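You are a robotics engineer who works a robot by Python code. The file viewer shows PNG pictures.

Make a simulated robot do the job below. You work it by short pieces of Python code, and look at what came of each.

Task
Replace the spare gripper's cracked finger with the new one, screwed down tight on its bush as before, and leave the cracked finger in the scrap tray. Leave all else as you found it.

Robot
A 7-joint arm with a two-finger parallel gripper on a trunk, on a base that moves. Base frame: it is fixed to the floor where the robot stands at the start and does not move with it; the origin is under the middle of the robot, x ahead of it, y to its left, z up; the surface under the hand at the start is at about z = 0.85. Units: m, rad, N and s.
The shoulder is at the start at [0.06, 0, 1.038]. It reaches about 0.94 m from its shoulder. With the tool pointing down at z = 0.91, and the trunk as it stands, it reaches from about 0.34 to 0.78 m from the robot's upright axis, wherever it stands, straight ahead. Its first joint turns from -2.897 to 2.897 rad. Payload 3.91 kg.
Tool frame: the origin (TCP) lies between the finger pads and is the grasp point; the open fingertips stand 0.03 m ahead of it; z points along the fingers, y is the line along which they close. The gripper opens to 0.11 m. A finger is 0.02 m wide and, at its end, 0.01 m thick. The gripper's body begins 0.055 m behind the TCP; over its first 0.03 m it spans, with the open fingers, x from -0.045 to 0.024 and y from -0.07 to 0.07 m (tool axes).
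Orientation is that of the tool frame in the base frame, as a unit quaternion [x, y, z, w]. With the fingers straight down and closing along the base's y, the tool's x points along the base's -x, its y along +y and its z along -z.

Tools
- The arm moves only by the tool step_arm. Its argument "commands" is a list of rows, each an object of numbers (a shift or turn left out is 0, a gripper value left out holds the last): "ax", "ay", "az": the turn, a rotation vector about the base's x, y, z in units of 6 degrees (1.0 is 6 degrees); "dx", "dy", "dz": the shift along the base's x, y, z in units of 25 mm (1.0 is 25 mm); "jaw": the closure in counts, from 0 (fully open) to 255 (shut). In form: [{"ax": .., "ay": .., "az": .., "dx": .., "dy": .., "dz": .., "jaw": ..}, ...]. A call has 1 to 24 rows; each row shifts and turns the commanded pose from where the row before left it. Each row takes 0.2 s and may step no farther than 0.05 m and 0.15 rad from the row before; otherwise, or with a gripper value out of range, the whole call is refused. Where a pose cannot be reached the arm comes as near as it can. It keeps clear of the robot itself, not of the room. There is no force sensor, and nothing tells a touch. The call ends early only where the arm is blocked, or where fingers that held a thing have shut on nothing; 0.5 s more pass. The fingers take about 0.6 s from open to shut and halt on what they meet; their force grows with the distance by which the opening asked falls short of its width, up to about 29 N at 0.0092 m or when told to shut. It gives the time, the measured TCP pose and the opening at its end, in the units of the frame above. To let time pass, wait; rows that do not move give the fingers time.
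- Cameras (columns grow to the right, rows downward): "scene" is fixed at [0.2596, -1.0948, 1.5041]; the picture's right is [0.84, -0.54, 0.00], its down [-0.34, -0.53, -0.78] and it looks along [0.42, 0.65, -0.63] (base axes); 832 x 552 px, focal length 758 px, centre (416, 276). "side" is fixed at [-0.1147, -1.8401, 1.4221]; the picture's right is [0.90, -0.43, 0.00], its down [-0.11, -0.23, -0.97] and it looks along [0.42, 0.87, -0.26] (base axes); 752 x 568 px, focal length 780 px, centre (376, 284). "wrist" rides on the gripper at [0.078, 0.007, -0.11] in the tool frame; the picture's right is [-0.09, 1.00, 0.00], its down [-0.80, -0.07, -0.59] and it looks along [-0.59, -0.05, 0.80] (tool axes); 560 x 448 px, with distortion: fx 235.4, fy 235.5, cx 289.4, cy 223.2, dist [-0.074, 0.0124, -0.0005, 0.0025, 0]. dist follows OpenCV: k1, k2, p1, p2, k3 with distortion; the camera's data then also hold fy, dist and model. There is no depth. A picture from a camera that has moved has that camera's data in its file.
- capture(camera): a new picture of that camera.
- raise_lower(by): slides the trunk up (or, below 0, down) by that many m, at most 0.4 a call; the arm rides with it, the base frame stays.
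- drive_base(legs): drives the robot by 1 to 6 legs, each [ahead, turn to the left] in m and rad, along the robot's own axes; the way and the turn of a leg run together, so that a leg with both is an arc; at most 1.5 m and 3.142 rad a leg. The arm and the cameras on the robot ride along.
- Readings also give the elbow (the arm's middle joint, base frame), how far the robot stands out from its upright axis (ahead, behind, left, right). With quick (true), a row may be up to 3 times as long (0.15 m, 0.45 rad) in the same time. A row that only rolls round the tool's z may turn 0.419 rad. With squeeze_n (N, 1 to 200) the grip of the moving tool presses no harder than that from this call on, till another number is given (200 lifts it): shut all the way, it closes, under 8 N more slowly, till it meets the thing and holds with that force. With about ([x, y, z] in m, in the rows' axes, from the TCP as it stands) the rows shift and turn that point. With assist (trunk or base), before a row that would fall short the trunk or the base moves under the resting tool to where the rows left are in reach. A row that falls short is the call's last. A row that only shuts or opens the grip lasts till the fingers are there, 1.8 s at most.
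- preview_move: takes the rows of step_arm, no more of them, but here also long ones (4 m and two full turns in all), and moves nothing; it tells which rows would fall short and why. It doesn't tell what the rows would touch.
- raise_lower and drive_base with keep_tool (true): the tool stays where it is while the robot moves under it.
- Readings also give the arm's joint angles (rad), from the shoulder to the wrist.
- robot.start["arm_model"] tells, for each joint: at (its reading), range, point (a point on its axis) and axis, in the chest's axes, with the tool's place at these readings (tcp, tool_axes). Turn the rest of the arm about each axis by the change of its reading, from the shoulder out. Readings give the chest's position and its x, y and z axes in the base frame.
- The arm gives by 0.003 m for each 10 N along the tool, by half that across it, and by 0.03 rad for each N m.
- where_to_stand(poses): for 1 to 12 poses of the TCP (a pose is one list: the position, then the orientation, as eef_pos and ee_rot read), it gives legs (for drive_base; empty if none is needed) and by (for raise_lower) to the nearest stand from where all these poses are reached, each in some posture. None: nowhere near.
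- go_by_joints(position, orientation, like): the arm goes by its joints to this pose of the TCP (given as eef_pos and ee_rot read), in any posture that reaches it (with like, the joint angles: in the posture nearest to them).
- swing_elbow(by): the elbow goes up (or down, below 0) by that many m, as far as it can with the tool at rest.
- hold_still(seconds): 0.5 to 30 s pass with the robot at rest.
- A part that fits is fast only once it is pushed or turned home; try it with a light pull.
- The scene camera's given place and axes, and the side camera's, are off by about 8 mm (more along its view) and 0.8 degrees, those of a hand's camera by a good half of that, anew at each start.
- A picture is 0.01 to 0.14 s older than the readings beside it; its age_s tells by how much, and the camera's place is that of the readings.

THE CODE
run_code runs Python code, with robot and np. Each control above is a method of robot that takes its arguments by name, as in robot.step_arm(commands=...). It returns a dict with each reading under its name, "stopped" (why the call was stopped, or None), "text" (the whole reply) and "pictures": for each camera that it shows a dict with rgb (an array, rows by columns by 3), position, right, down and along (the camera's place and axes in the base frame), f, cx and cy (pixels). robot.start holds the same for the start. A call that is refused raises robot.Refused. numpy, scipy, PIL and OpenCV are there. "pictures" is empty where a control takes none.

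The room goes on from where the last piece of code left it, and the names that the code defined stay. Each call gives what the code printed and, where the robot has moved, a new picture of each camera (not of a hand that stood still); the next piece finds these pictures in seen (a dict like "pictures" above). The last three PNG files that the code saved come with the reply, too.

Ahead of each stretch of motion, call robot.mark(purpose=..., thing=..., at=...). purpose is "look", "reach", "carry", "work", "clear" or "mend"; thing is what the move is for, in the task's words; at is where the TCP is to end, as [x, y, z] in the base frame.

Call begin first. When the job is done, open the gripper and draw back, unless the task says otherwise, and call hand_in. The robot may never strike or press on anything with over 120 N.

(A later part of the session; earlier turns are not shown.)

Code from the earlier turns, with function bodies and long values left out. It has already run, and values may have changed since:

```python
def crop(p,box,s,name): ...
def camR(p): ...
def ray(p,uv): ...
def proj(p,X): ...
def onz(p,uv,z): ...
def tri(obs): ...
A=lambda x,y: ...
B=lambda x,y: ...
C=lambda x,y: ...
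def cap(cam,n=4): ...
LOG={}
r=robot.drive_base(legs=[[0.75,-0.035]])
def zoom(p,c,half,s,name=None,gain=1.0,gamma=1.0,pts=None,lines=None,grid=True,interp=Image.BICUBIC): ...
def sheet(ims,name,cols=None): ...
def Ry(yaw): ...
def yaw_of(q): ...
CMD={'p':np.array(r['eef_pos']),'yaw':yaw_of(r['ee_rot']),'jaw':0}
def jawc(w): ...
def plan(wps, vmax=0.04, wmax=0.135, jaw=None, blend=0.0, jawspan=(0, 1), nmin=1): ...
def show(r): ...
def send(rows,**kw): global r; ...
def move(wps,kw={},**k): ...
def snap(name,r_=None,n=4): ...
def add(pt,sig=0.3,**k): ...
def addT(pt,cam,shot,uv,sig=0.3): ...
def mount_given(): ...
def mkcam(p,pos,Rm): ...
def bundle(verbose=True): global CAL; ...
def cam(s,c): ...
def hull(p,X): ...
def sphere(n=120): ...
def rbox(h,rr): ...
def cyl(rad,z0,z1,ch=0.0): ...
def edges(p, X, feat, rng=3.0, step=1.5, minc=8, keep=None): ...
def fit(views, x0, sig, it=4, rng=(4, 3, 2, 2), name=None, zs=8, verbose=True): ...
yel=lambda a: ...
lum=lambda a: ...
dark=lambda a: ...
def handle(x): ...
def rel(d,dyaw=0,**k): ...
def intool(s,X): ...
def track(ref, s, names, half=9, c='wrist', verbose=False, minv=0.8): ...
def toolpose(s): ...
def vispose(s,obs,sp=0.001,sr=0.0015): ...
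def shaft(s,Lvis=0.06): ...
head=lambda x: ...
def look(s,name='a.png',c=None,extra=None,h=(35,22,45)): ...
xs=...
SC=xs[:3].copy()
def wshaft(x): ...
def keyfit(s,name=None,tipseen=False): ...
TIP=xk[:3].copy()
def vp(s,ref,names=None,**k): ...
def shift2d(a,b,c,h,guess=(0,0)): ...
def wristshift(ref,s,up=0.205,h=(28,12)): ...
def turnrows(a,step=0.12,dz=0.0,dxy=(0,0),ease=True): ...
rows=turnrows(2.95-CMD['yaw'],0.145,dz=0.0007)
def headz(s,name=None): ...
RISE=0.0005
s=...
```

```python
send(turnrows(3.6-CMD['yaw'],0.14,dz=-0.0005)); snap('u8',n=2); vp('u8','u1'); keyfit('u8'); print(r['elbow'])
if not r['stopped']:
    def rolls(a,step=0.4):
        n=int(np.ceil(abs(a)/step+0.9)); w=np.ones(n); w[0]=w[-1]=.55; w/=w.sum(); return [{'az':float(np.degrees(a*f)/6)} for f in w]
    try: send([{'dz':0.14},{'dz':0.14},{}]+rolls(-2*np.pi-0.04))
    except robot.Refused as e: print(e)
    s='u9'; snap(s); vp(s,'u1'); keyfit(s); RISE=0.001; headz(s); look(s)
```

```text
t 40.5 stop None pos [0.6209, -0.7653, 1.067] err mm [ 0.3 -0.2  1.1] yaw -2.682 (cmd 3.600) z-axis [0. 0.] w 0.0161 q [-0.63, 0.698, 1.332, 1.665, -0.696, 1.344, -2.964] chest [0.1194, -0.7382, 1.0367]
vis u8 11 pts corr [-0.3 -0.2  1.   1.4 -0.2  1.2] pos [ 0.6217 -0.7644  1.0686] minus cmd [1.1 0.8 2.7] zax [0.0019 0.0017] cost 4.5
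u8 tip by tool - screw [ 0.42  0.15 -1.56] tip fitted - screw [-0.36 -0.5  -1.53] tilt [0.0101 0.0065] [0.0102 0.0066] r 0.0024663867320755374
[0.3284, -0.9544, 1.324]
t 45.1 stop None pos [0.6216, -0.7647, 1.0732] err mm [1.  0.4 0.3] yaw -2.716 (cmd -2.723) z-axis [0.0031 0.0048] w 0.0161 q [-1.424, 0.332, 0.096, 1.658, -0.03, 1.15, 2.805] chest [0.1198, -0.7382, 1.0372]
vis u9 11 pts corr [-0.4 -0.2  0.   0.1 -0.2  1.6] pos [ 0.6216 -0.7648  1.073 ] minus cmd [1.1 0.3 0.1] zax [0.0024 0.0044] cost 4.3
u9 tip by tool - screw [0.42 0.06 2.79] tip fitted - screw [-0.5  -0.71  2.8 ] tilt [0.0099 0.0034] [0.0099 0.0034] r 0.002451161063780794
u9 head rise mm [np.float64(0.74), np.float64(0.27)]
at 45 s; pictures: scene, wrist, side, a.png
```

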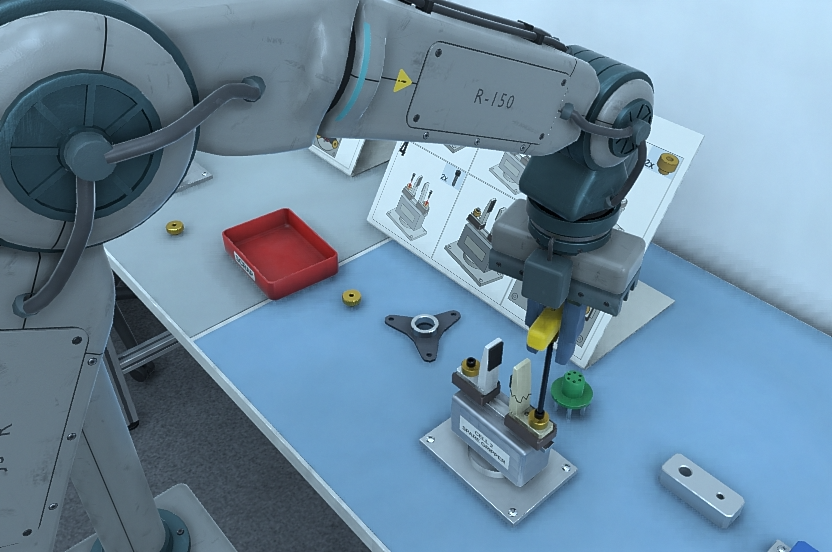

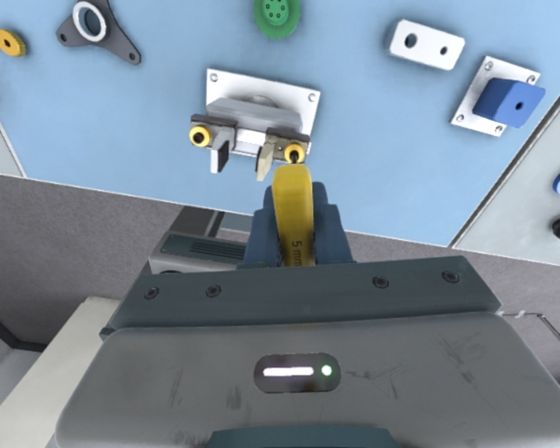

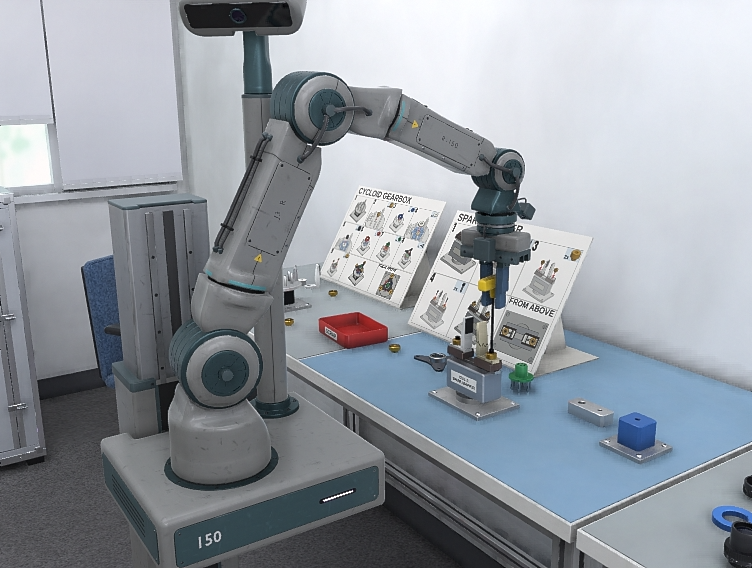

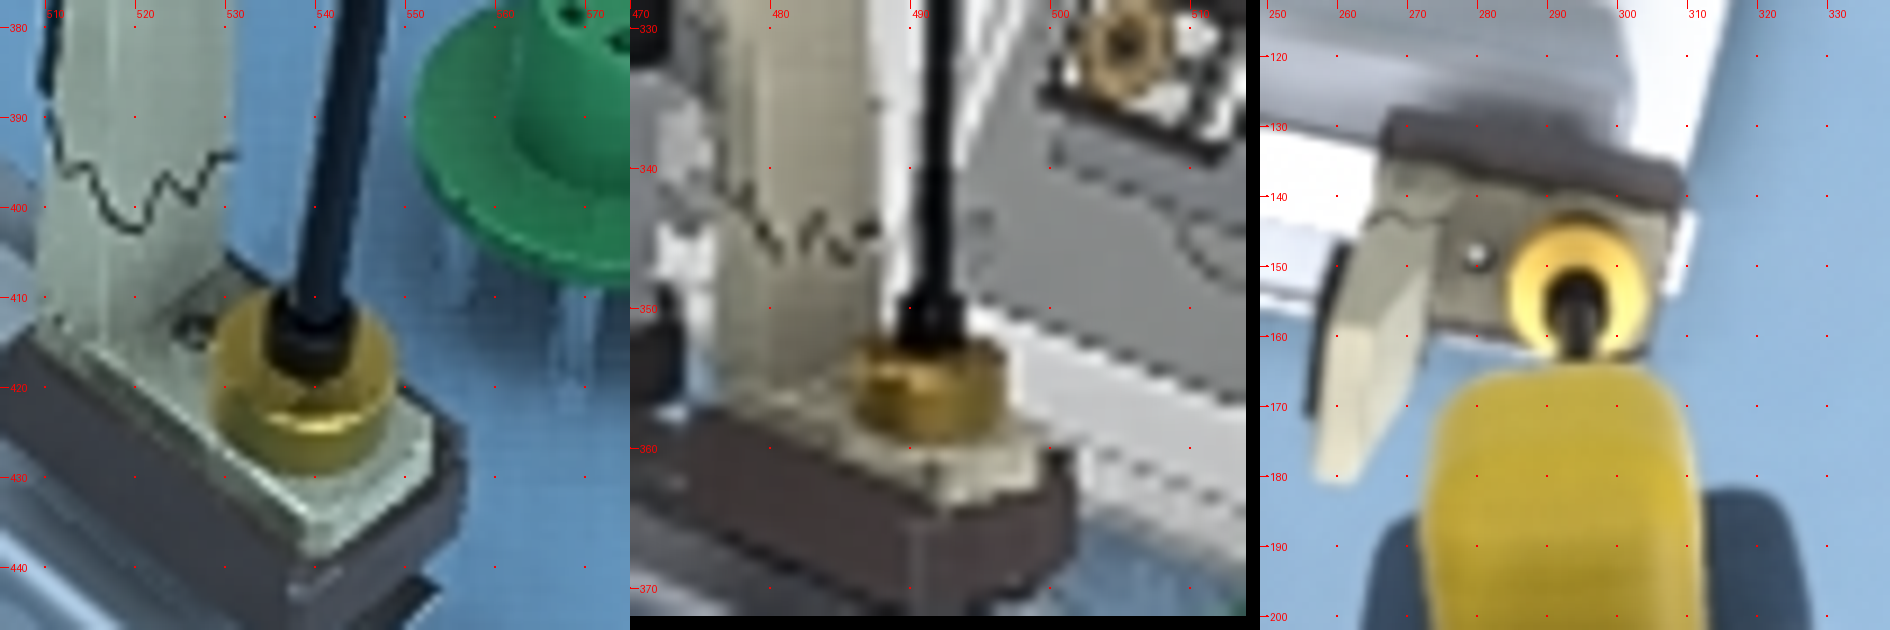

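```python
rel([-0.0002,0,-0.0049],nmin=2); s='v1'; snap(s); vp(s,'u1'); keyfit(s)
def depth(s): t,R=toolpose(s); return SC[2]-(t+R@TIP)[2]
if depth(s)>0.001:
    ab=[float(v) for v in Ry(CMD['yaw']).apply(TIP)]
    def turn_about(a,step=0.3):
        y=CMD['yaw']; ab=[float(v) for v in Ry(y).apply(TIP)*[1,1,0]]; rows=rolls(a,step)
        send(rows,about=ab); CMD['p']=CMD['p']-(Ry(y+a).apply(TIP)-Ry(y).apply(TIP))
    try: print(robot.preview_move(commands=rolls(3.0,0.3),about=ab)['text'])
    except Exception as e: print(e)
```

```text
t 45.8 stop None pos [0.6197, -0.7646, 1.0676] err mm [-0.7  0.5 -0.4] yaw -2.719 (cmd -2.723) z-axis [0.0035 0.0028] w 0.0161 q [-1.426, 0.335, 0.096, 1.669, -0.033, 1.136, 2.81] chest [0.1196, -0.7383, 1.0372]
vis v1 11 pts corr [ 0.1 -0.8  0.2  1.2  0.1  1.1] pos [ 0.6213 -0.7647  1.0685] minus cmd [0.9 0.4 0.5] zax [0.0046 0.0031] cost 3.8
v1 tip by tool - screw [ 0.31 -0.01 -1.7 ] tip fitted - screw [-0.39 -0.44 -1.69] tilt [0.0077 0.0047] [0.0077 0.0047] r 0.0024456190287070172
every row is in reach
at 46 s; pictures: scene, wrist, side
```

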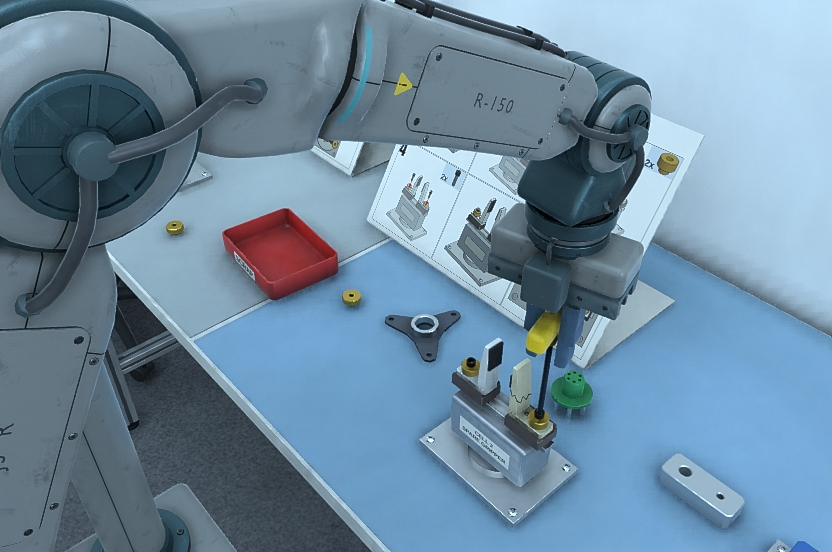

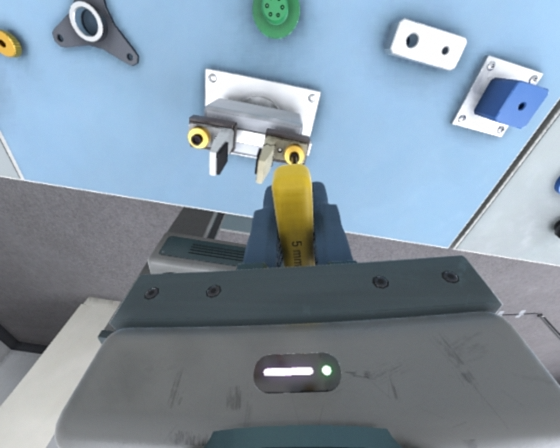

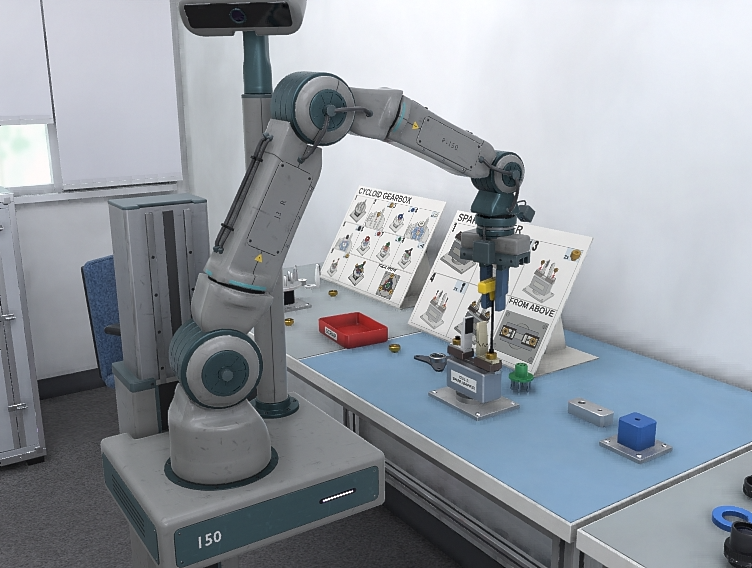

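```python
def stroke(a,dz0,step=0.29):
    y=CMD['yaw']; ab=[float(v) for v in Ry(y).apply(TIP)*[1,1,0]]; a0=0.1*np.sign(a)
    n=int(np.ceil(abs(a-a0)/step+0.5)); w=np.ones(n); w[-1]=.5; w/=w.sum()
    rows=[{'dz':dz0/0.025,'az':float(np.degrees(a0)/6)}]+[{'az':float(np.degrees((a-a0)*f)/6)} for f in w]
    assert len(rows)<=24
    try:
        send(rows,about=ab); CMD['p']=CMD['p']-(Ry(y+a).apply(TIP)-Ry(y).apply(TIP))
    except robot.Refused as e:
        print('refused',e); send(turnrows(a,0.148,dz=dz0))
stroke(3.6-CMD['yaw'],-0.0009); s='v2'; snap(s); vp(s,'u1'); keyfit(s); RISE=0.0018; headz(s); look(s)
print(shift2d(LOG['u1']['wrist'],LOG[s]['wrist'],(296,248),(8,10)))
```

```text
t 50.9 stop None pos [0.6214, -0.7657, 1.0703] err mm [ 1.  -0.6  3.2] yaw -2.677 (cmd 3.600) z-axis [0.0034 0.0029] w 0.0161 q [-0.623, 0.717, 1.358, 1.665, -0.717, 1.358, -2.948] chest [0.1193, -0.7384, 1.0372]
vis v2 11 pts corr [-0.2  0.1 -0.2 -0.4 -0.4 -0.3] pos [ 0.6216 -0.7645  1.0698] minus cmd [1.3 0.5 2.7] zax [0.0036 0.0013] cost 3.0
v2 tip by tool - screw [ 0.56 -0.07 -0.36] tip fitted - screw [-0.68 -0.64 -0.34] tilt [0.0084 0.0069] [0.0083 0.0067] r 0.0024445879017301166
v2 head rise mm [np.float64(2.08), np.float64(0.31)]
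[-0.1254 -0.226 ]
at 51 s; pictures: scene, wrist, side, a.png
```

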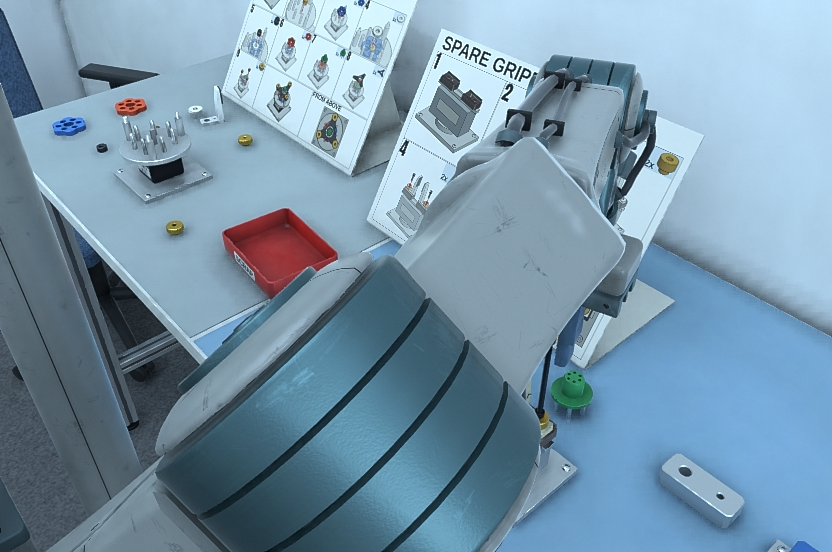

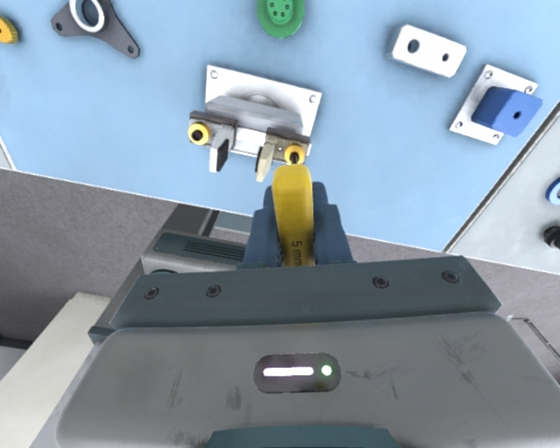

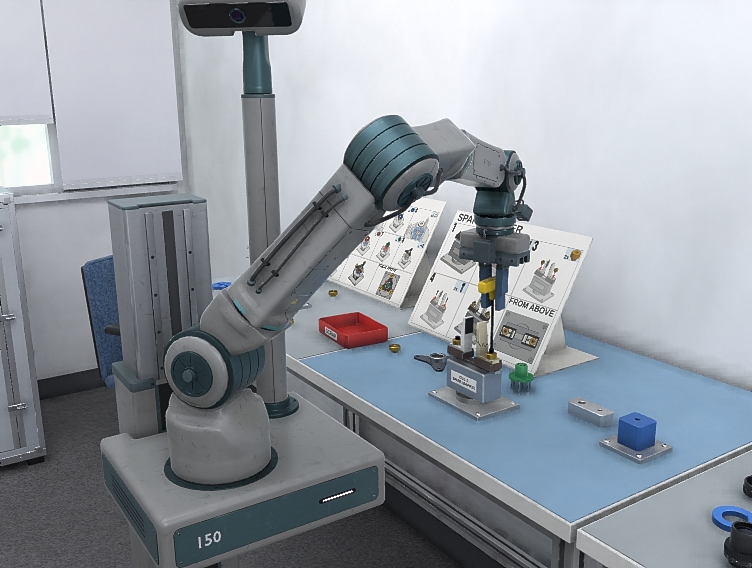

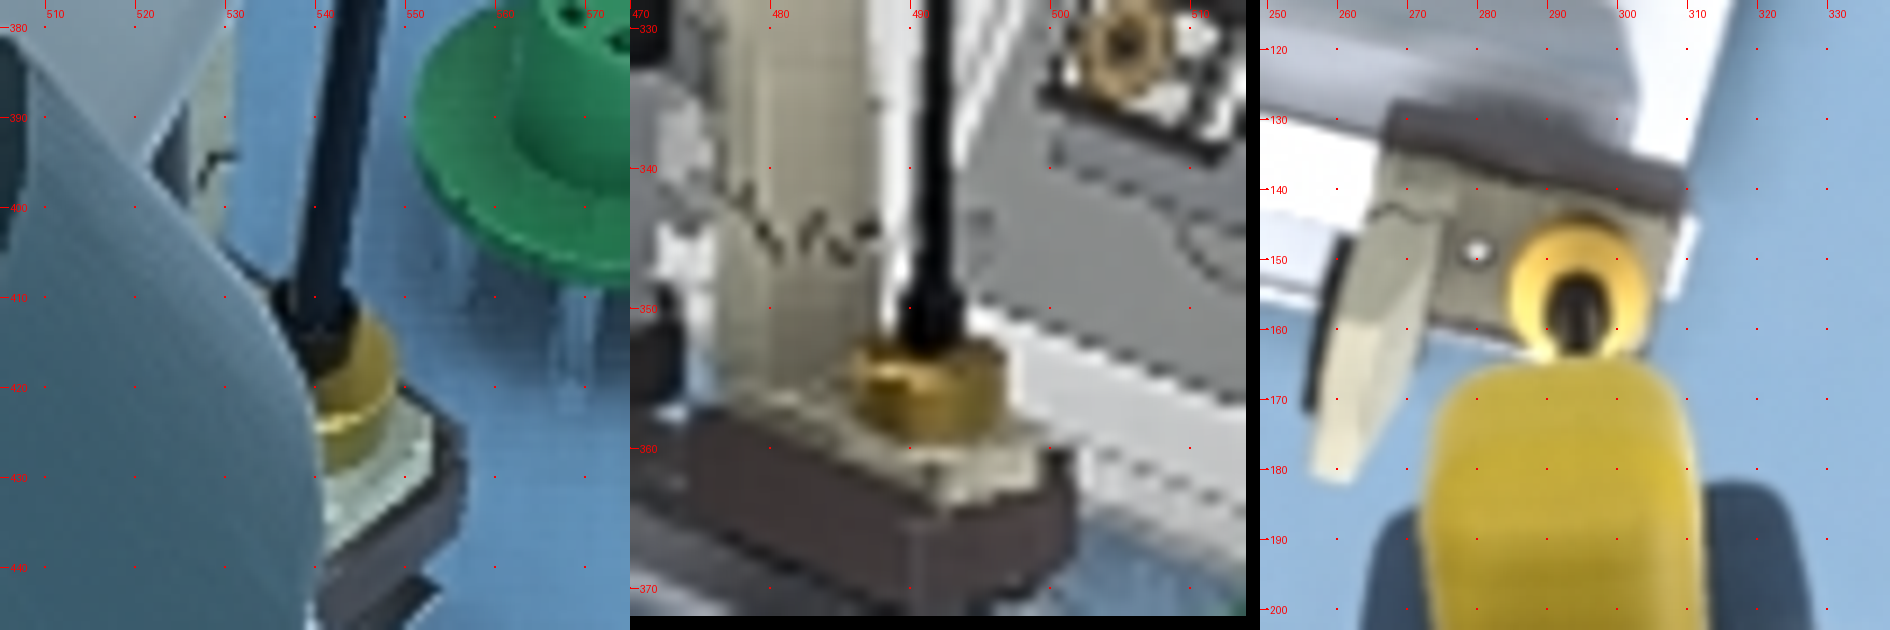

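```python
send([{'dz':0.16},{'dz':0.16},{}]+rolls(-2*np.pi-0.04)); s='v3'; snap(s); vp(s,'u1'); keyfit(s); headz(s); look(s)
```

```text
t 55.3 stop None pos [0.6214, -0.7638, 1.0745] err mm [ 1.1  1.3 -0.6] yaw -2.719 (cmd -2.723) z-axis [ 0.0047 -0.0031] w 0.0161 q [-1.429, 0.328, 0.096, 1.656, -0.037, 1.154, 2.819] chest [0.1196, -0.7382, 1.0371]
vis v3 11 pts corr [-0.6  0.2  0.4  0.1  0.  -0. ] pos [ 0.6217 -0.7637  1.0753] minus cmd [1.4 1.3 0.1] zax [ 0.0051 -0.002 ] cost 2.7
v3 tip by tool - screw [0.82 0.45 5.08] tip fitted - screw [-0.4  -0.29  5.11] tilt [0.0072 0.0098] [0.0071 0.0096] r 0.0024301072355466503
v3 head rise mm [np.float64(1.61), np.float64(0.68)]
at 55 s; pictures: scene, wrist, side, a.png
```

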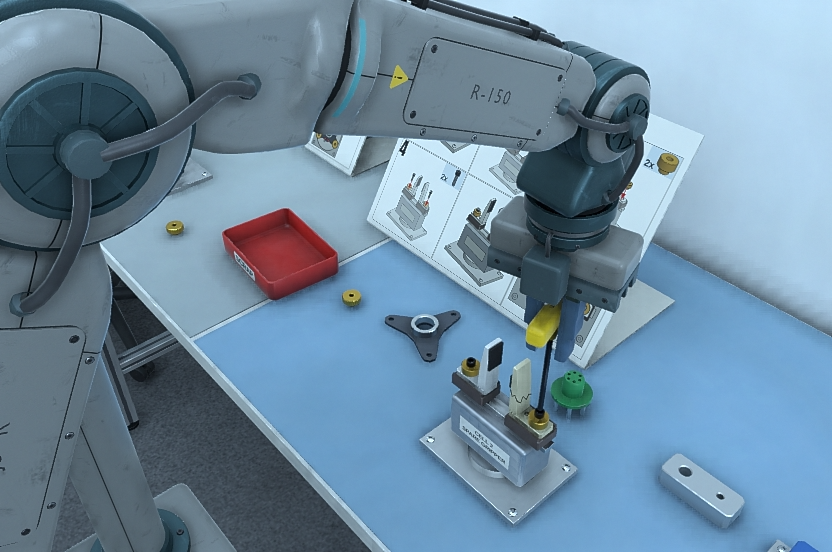

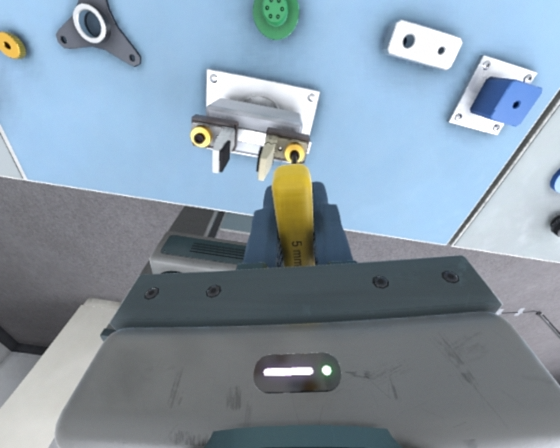

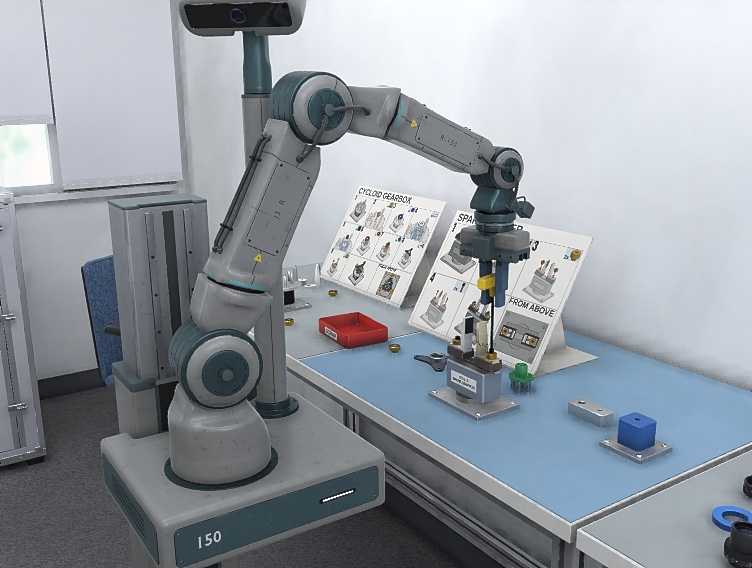

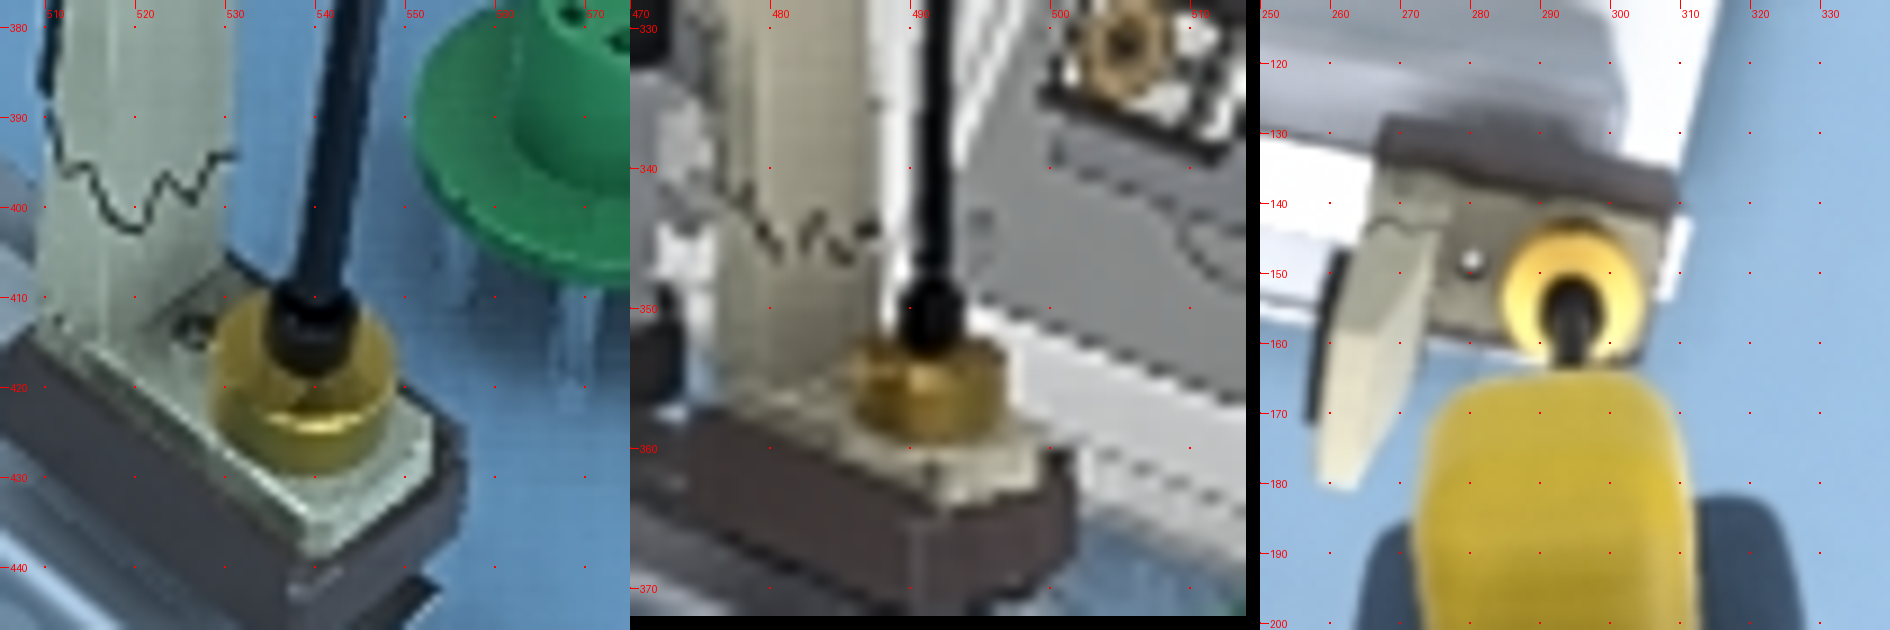

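```python
def tipoff(s): t,R=toolpose(s); return t+R@TIP-SC
def cycle(prev,tag,rise):
    global RISE
    o=tipoff(prev); rel([0.7*(0.0003-o[0]),-0.7*o[1],rise-0.0031-o[2]],nmin=2); s=tag+'1'; snap(s,n=2); vp(s,'u1'); print('tip',tipoff(s)*1000)
    if tipoff(s)[2]>rise-0.0015: print('not in'); look(s); return False
    stroke(3.6-CMD['yaw'],-0.0009); s=tag+'2'; snap(s); vp(s,'u1'); print('tip',tipoff(s)*1000); look(s,'b.png')
    if r['stopped']: return False
    send([{'dz':0.16},{'dz':0.16},{}]+rolls(-2*np.pi-0.04)); s=tag+'3'; snap(s); vp(s,'u1'); print('tip',tipoff(s)*1000); RISE=rise+0.0005; headz(s); look(s); return True
cycle('v3','x',0.0018)
```

```text
t 56.0 stop None pos [0.6198, -0.7638, 1.0688] err mm [-0.2  1.6  0.1] yaw -2.719 (cmd -2.723) z-axis [0.0039 0.0008] w 0.0161 q [-1.426, 0.332, 0.096, 1.667, -0.033, 1.14, 2.813] chest [0.1197, -0.7381, 1.0372]
vis x1 11 pts corr [ 0.2 -1.1  0.7  0.  -0.2  0.8] pos [ 0.6211 -0.7645  1.0695] minus cmd [1.1 0.9 0.8] zax [0.0052 0.0011] cost 3.7
tip [ 0.1557  0.0418 -0.6353]
t 61.1 stop None pos [0.6203, -0.7644, 1.0692] err mm [0.3 1.  1.4] yaw -2.677 (cmd 3.600) z-axis [ 0.0082 -0.0001] w 0.0161 q [-0.616, 0.723, 1.374, 1.669, -0.73, 1.363, -2.937] chest [0.1194, -0.7382, 1.0367]
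vis x2 11 pts corr [-0.6 -0.1  1.  -0.2 -0.3  0.4] pos [ 0.621  -0.7642  1.0707] minus cmd [1.  1.1 2.9] zax [ 0.0079 -0.0007] cost 3.8
tip [0.3748 0.0146 0.5334]
t 65.6 stop None pos [0.6202, -0.7645, 1.0761] err mm [0.3 0.8 0.3] yaw -2.719 (cmd -2.723) z-axis [0.0059 0.0013] w 0.0161 q [-1.424, 0.326, 0.101, 1.655, -0.035, 1.157, 2.815] chest [0.1197, -0.7382, 1.0367]
vis x3 10 pts corr [-0.5  0.5 -0.3  0.8  0.6  1.6] pos [ 0.6211 -0.7637  1.0765] minus cmd [1.1 1.6 0.7] zax [0.0049 0.0016] cost 2.8
tip [0.131  0.8543 6.3284]
x3 head rise mm [np.float64(1.94), np.float64(0.7)]
at 66 s; pictures: scene, wrist, side, b.png, a.png
```

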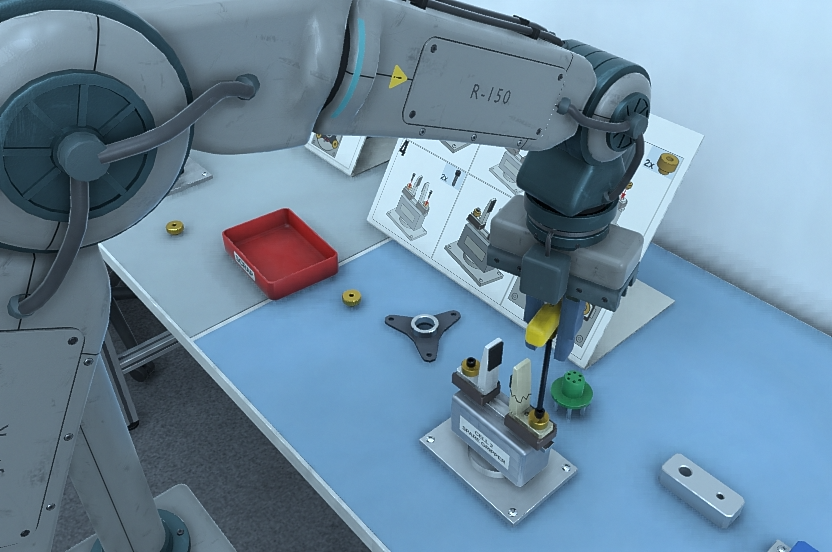

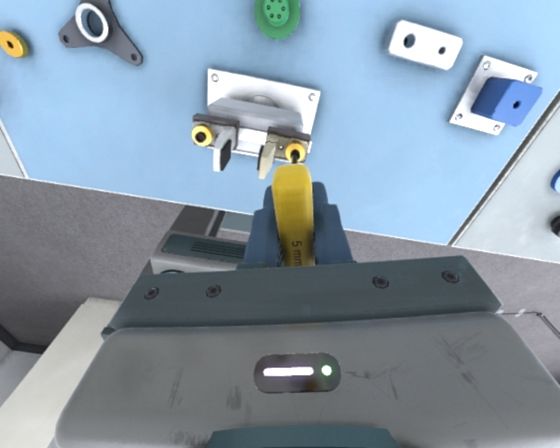

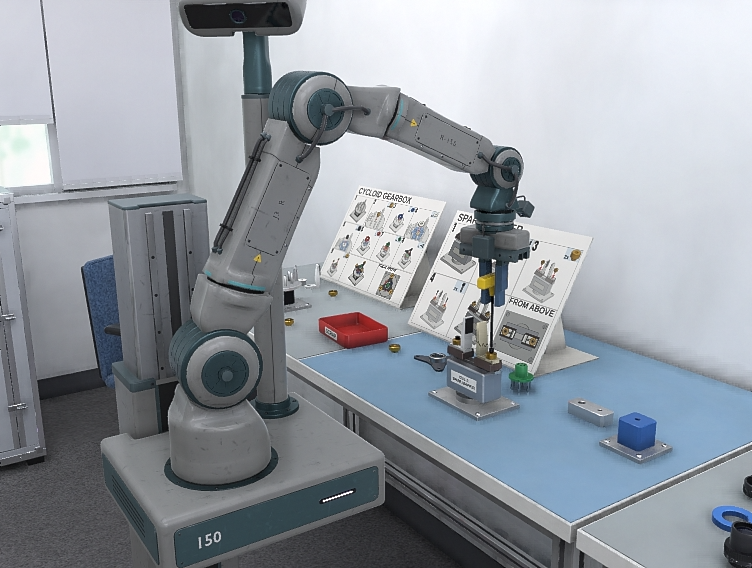

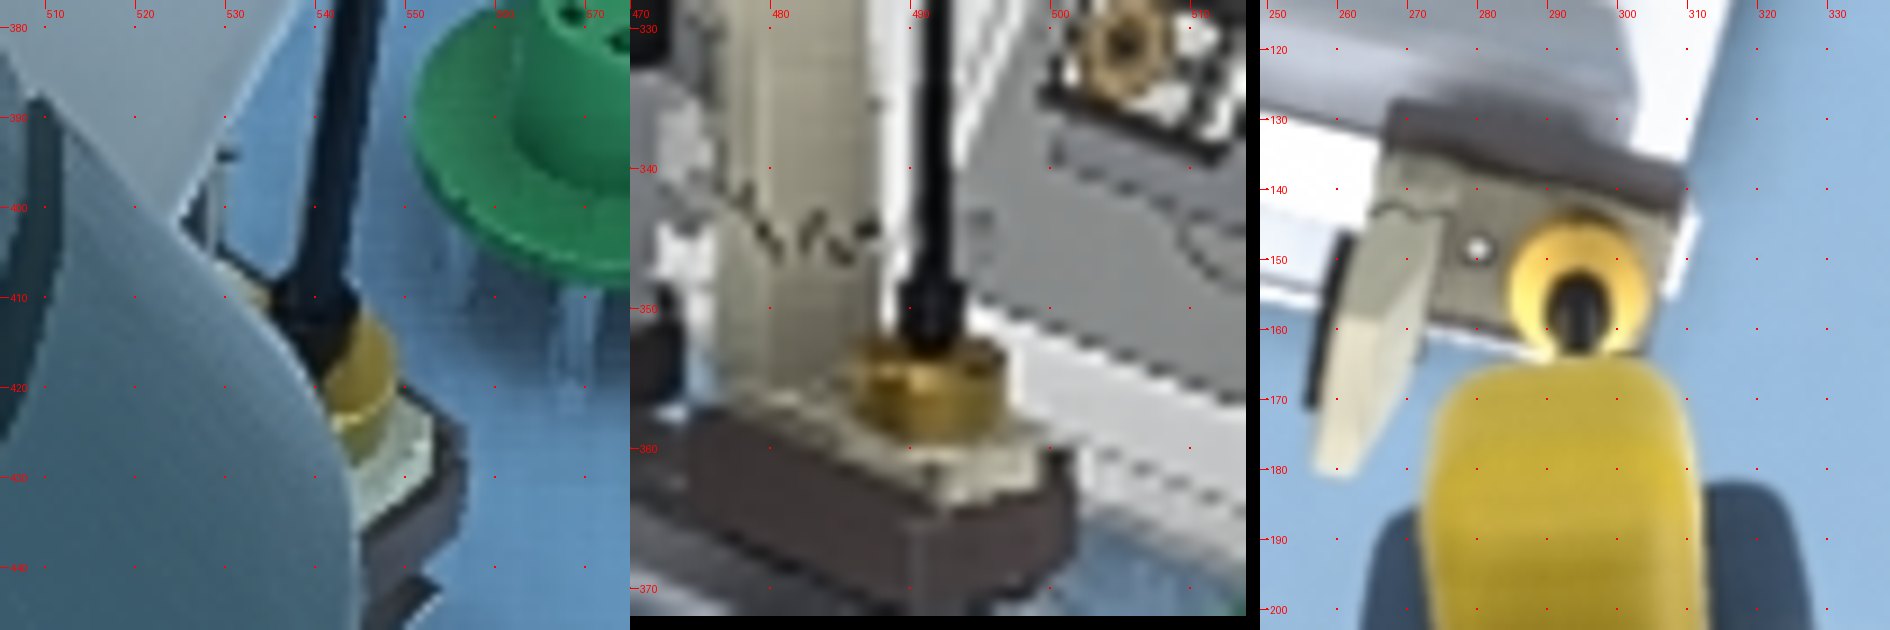

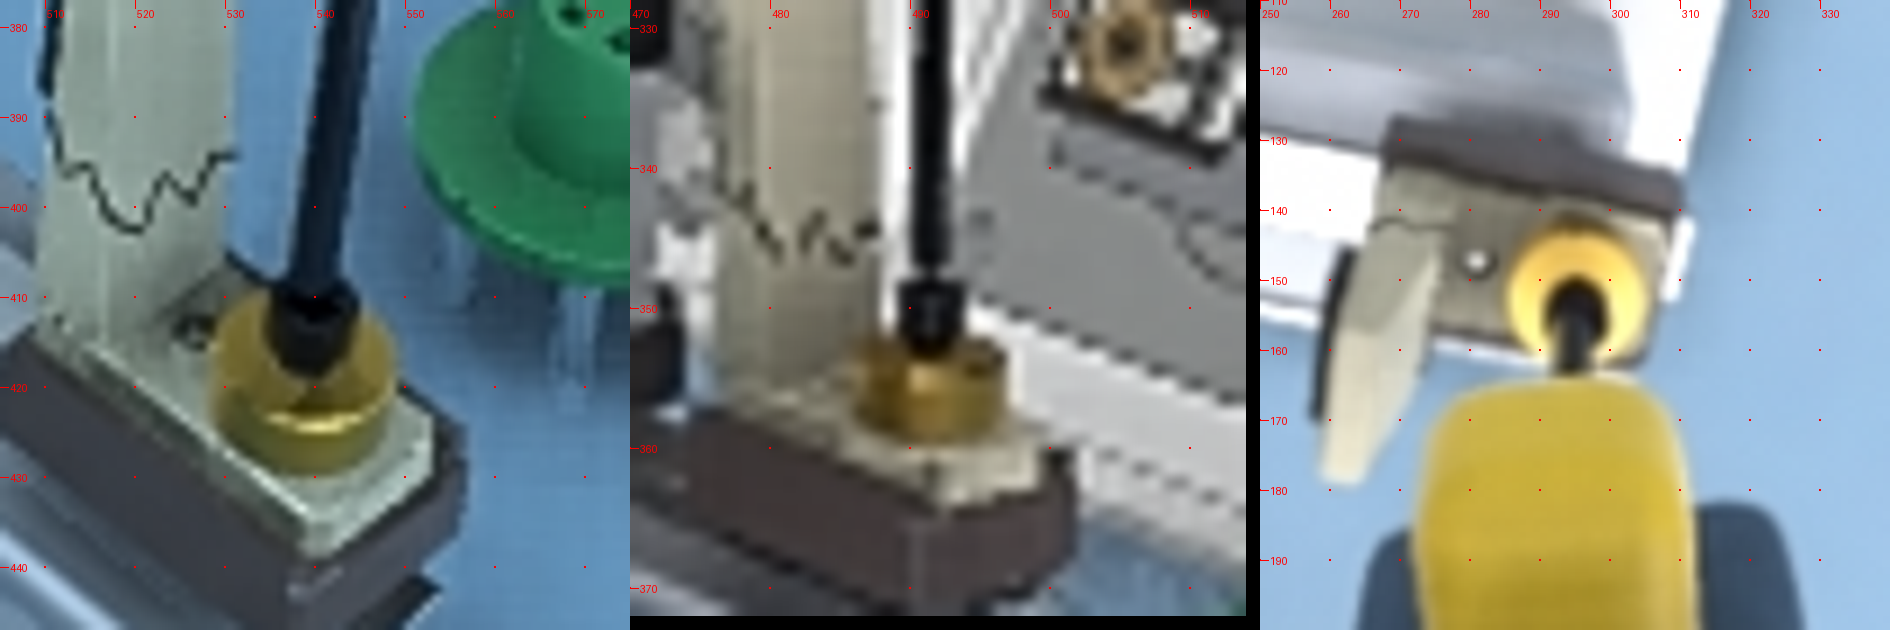

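```python
ss=['u1','u9','v3','x3']
sheet([zoom(LOG[s]['scene'],(540,413),11,20,gain=1.5,gamma=.7) for s in ss]+[zoom(LOG[s]['side'],(491.5,350),8,27,gain=1.2,gamma=.8) for s in ss],'a.png',4)
def headtop(s):
    m=lambda x:head(np.r_[xs[:2]+x[:2],xs[2]+x[2],xs[3:]]); o=[]
    x=fit([(cam(s,'scene'),m,lambda a:-a.max(-1),lambda q,n:n[1]<-0.2 and abs(q[0]-540.2)>3.2)],[0,0,RISE],[.0001,.0001,.003],rng=(2,),verbose=False); o.append(round(x[2]*1000,2))
    x=fit([(cam(s,'scene'),m,dark,lambda q,n:0.3<n[1]<0.75)],[0,0,RISE],[.0001,.0001,.003],rng=(2,),verbose=False); o.append(round(x[2]*1000,2))
    print(s,o)
for s,RISE in zip(['u1','u3','u9','v1','v3','x1','x3'],[0,0,.001,.001,.002,.002,.002]): headtop(s)
for s in ss: print(s); print(np.round(lum(LOG[s]['side']['rgbf'])[345:354,487:496]).astype(int))
```

```text
u1 [np.float64(0.23), np.float64(-0.01)]
u3 [np.float64(0.35), np.float64(0.02)]
u9 [np.float64(1.03), np.float64(0.72)]
v1 [np.float64(1.09), np.float64(0.71)]
v3 [np.float64(2.14), np.float64(1.61)]
x1 [np.float64(2.21), np.float64(1.59)]
x3 [np.float64(3.01), np.float64(2.59)]
u1
[[108 191  78   6  21 115 115 132 131]
 [118 182 114  32  28 100 131 125 120]
 [109 187 234 161 144 147 124 118 138]
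 [104 214 231 238 220 148 123 137 133]
 [102 202 140  69  67  85 106 160  99]
 [108 199  54  22  34  22  54 221 228]
 [ 95 137  24   0  18  12  42 202 227]
 [ 68  65   7   0   9  10  12  88 134]
 [ 72  68  35  30  28  14  45  79  80]]
u9
[[156 175 200 103  14  26 123 133 131]
 [109 170 228 103  13  30 142 127 119]
 [102 182 236 109  18  32 146 121 139]
 [ 99 209 212  51  11  36 144 144 134]
 [ 97 194  61   2  15  18  43 155  99]
 [101 209  44   5  40  19  50 229 230]
 [ 85 137  25   5  17  13  44 206 232]
 [ 59  63  10   5   6  11  14  80  83]
 [ 60  66  57  40  32  49  56  77  72]]
v3
[[153 176 207 109  20  30 137 133 131]
 [106 175 241  58   5  31 140 127 120]
 [ 99 191 255  98  24  54 147 123 140]
 [ 94 197 156  34   0  15  94 148 135]
 [ 96 219  55   3  14  18  34 159  99]
 [100 232  52   0  17  14  51 230 230]
 [ 83 151  30   0  13  13  44 205 233]
 [ 60  74  31   1   5  12  44  80  85]
 [ 64  66  68  40  31  49  73  79  78]]
x3
[[154 182 186  37  18  52 133 133 131]
 [109 180 200  45  12  57 135 128 121]
 [103 198 194 106  41 119 125 127 143]
 [ 97 195  61  21  10  26  45 119 137]
 [ 98 222  46  22  45  30  31 162 103]
 [100 232  51  13  41  17  51 233 232]
 [ 84 150  30  20  43  16  45 206 234]
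 [ 64  75  50   7  14  12  65  84  86]
 [ 66  70  68  40  30  48  77  80  81]]
at 66 s; pictures: a.png
```

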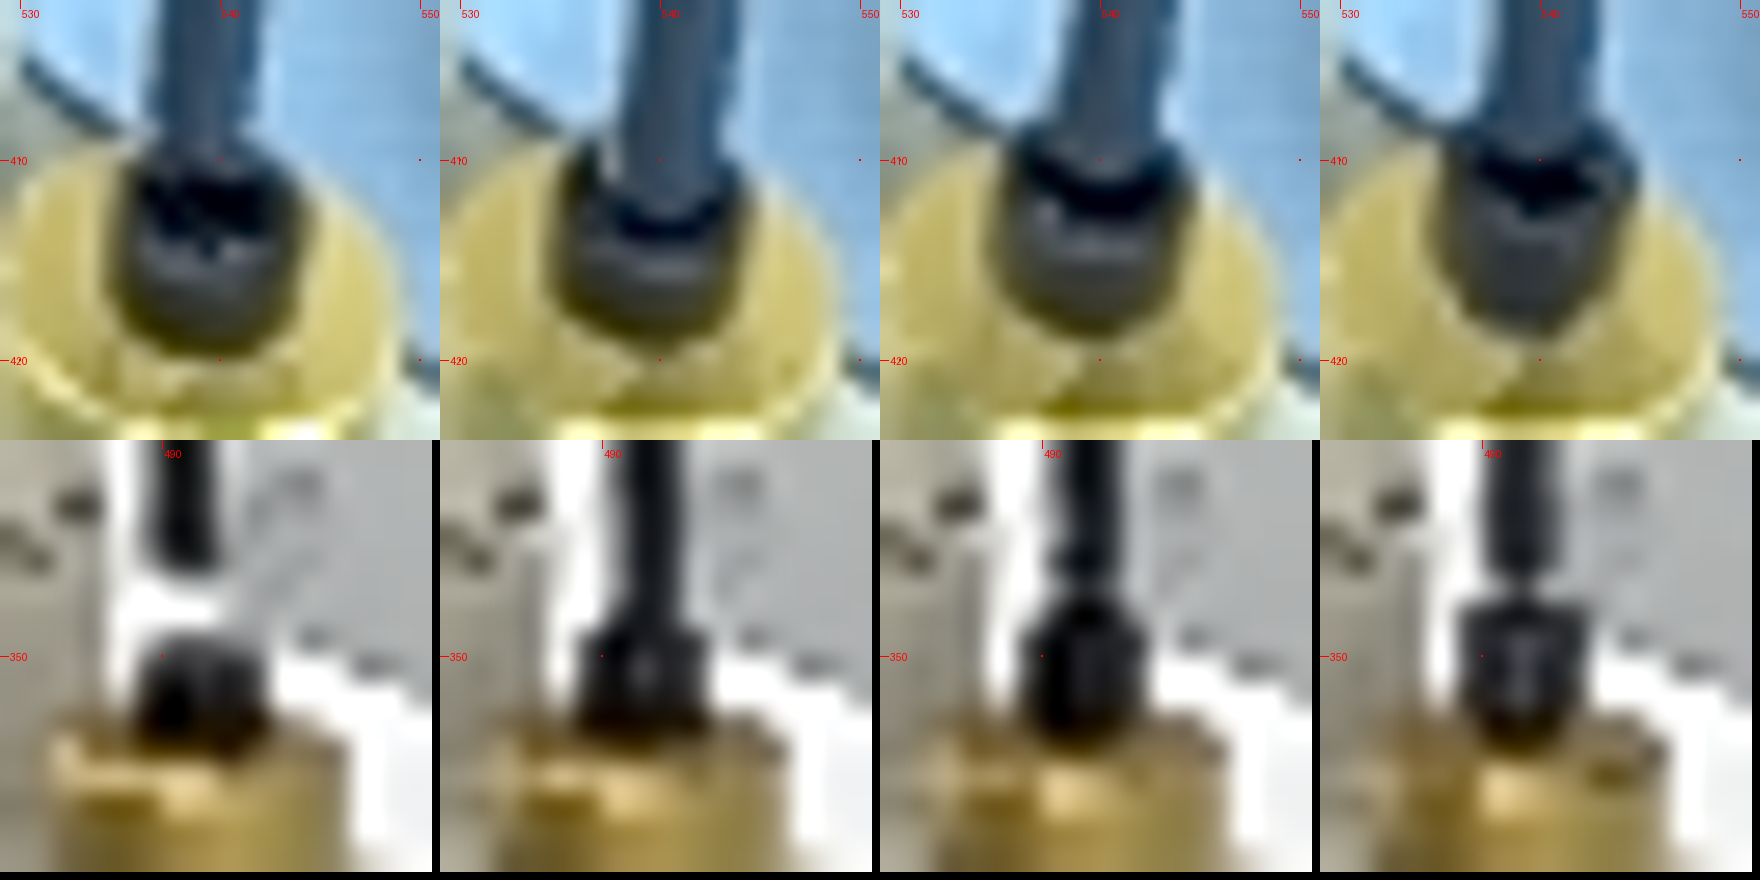

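```python
def cycle(prev,tag,rise):
    global RISE
    o=tipoff(prev); rel([0.7*(0.0003-o[0]),-0.7*o[1],rise-0.0033-o[2]],nmin=2); s=tag+'1'; snap(s); vp(s,'u1'); print('tip',tipoff(s)*1000); RISE=rise; headtop(s)
    if tipoff(s)[2]>rise-0.0015: print('not in'); look(s); return False
    stroke(3.6-CMD['yaw'],-0.0009); s=tag+'2'; snap(s); vp(s,'u1'); print('tip',tipoff(s)*1000); look(s,'b.png')
    if r['stopped']: return False
    send([{'dz':0.18},{'dz':0.18},{}]+rolls(-1.43-CMD['yaw'])); s=tag+'3'; snap(s); vp(s,'w1'); print('tip',tipoff(s)*1000); RISE=rise+0.0005; headtop(s); look(s); return True
cycle('x3','y',0.0028)
```

```text
t 66.2 stop None pos [0.6206, -0.7641, 1.0711] err mm [0.5 1.8 2.1] yaw -2.717 (cmd -2.723) z-axis [0.0074 0.0036] w 0.0161 q [-1.421, 0.33, 0.101, 1.669, -0.033, 1.14, 2.812] chest [0.1196, -0.7381, 1.0368]
vis y1 9 pts corr [-0.8 -0.6  0.1 -0.1  0.2  1.2] pos [ 0.6209 -0.7648  1.0708] minus cmd [0.8 1.1 1.8] zax [0.0074 0.0033] cost 2.2
tip [ 0.178  -0.0447  0.618 ]
y1 [np.float64(3.01), np.float64(2.64)]
t 71.2 stop None pos [0.6209, -0.766, 1.0707] err mm [ 0.8 -0.1  2.6] yaw -2.684 (cmd 3.600) z-axis [0.0045 0.0072] w 0.0161 q [-0.611, 0.728, 1.377, 1.663, -0.726, 1.367, -2.936] chest [0.1195, -0.7383, 1.0369]
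vis y2 11 pts corr [-0.6 -0.2  0.   0.4  0.   0.1] pos [ 0.6214 -0.7652  1.0716] minus cmd [1.4 0.6 3.5] zax [0.0056 0.0069] cost 3.3
tip [ 0.5304 -0.1542  1.3861]
t 75.1 stop None pos [0.6206, -0.7653, 1.0783] err mm [0.6 0.5 1.2] yaw -1.428 (cmd -1.430) z-axis [ 0.0017 -0.0041] w 0.0161 q [-1.257, 0.339, 0.314, 1.649, -0.115, 1.171, 1.592] chest [0.1195, -0.7381, 1.0369]
vis y3 6 pts corr [ 0.8  1.2 -0.7  0.5 -1.  -1.1] pos [ 0.6209 -0.7646  1.078 ] minus cmd [0.9 1.3 0.9] zax [ 0.0015 -0.0034] cost 3.7
tip [ 1.6038 -1.2967  7.8351]
y3 [np.float64(3.87), np.float64(3.32)]
at 75 s; pictures: scene, wrist, side, b.png, a.png
```

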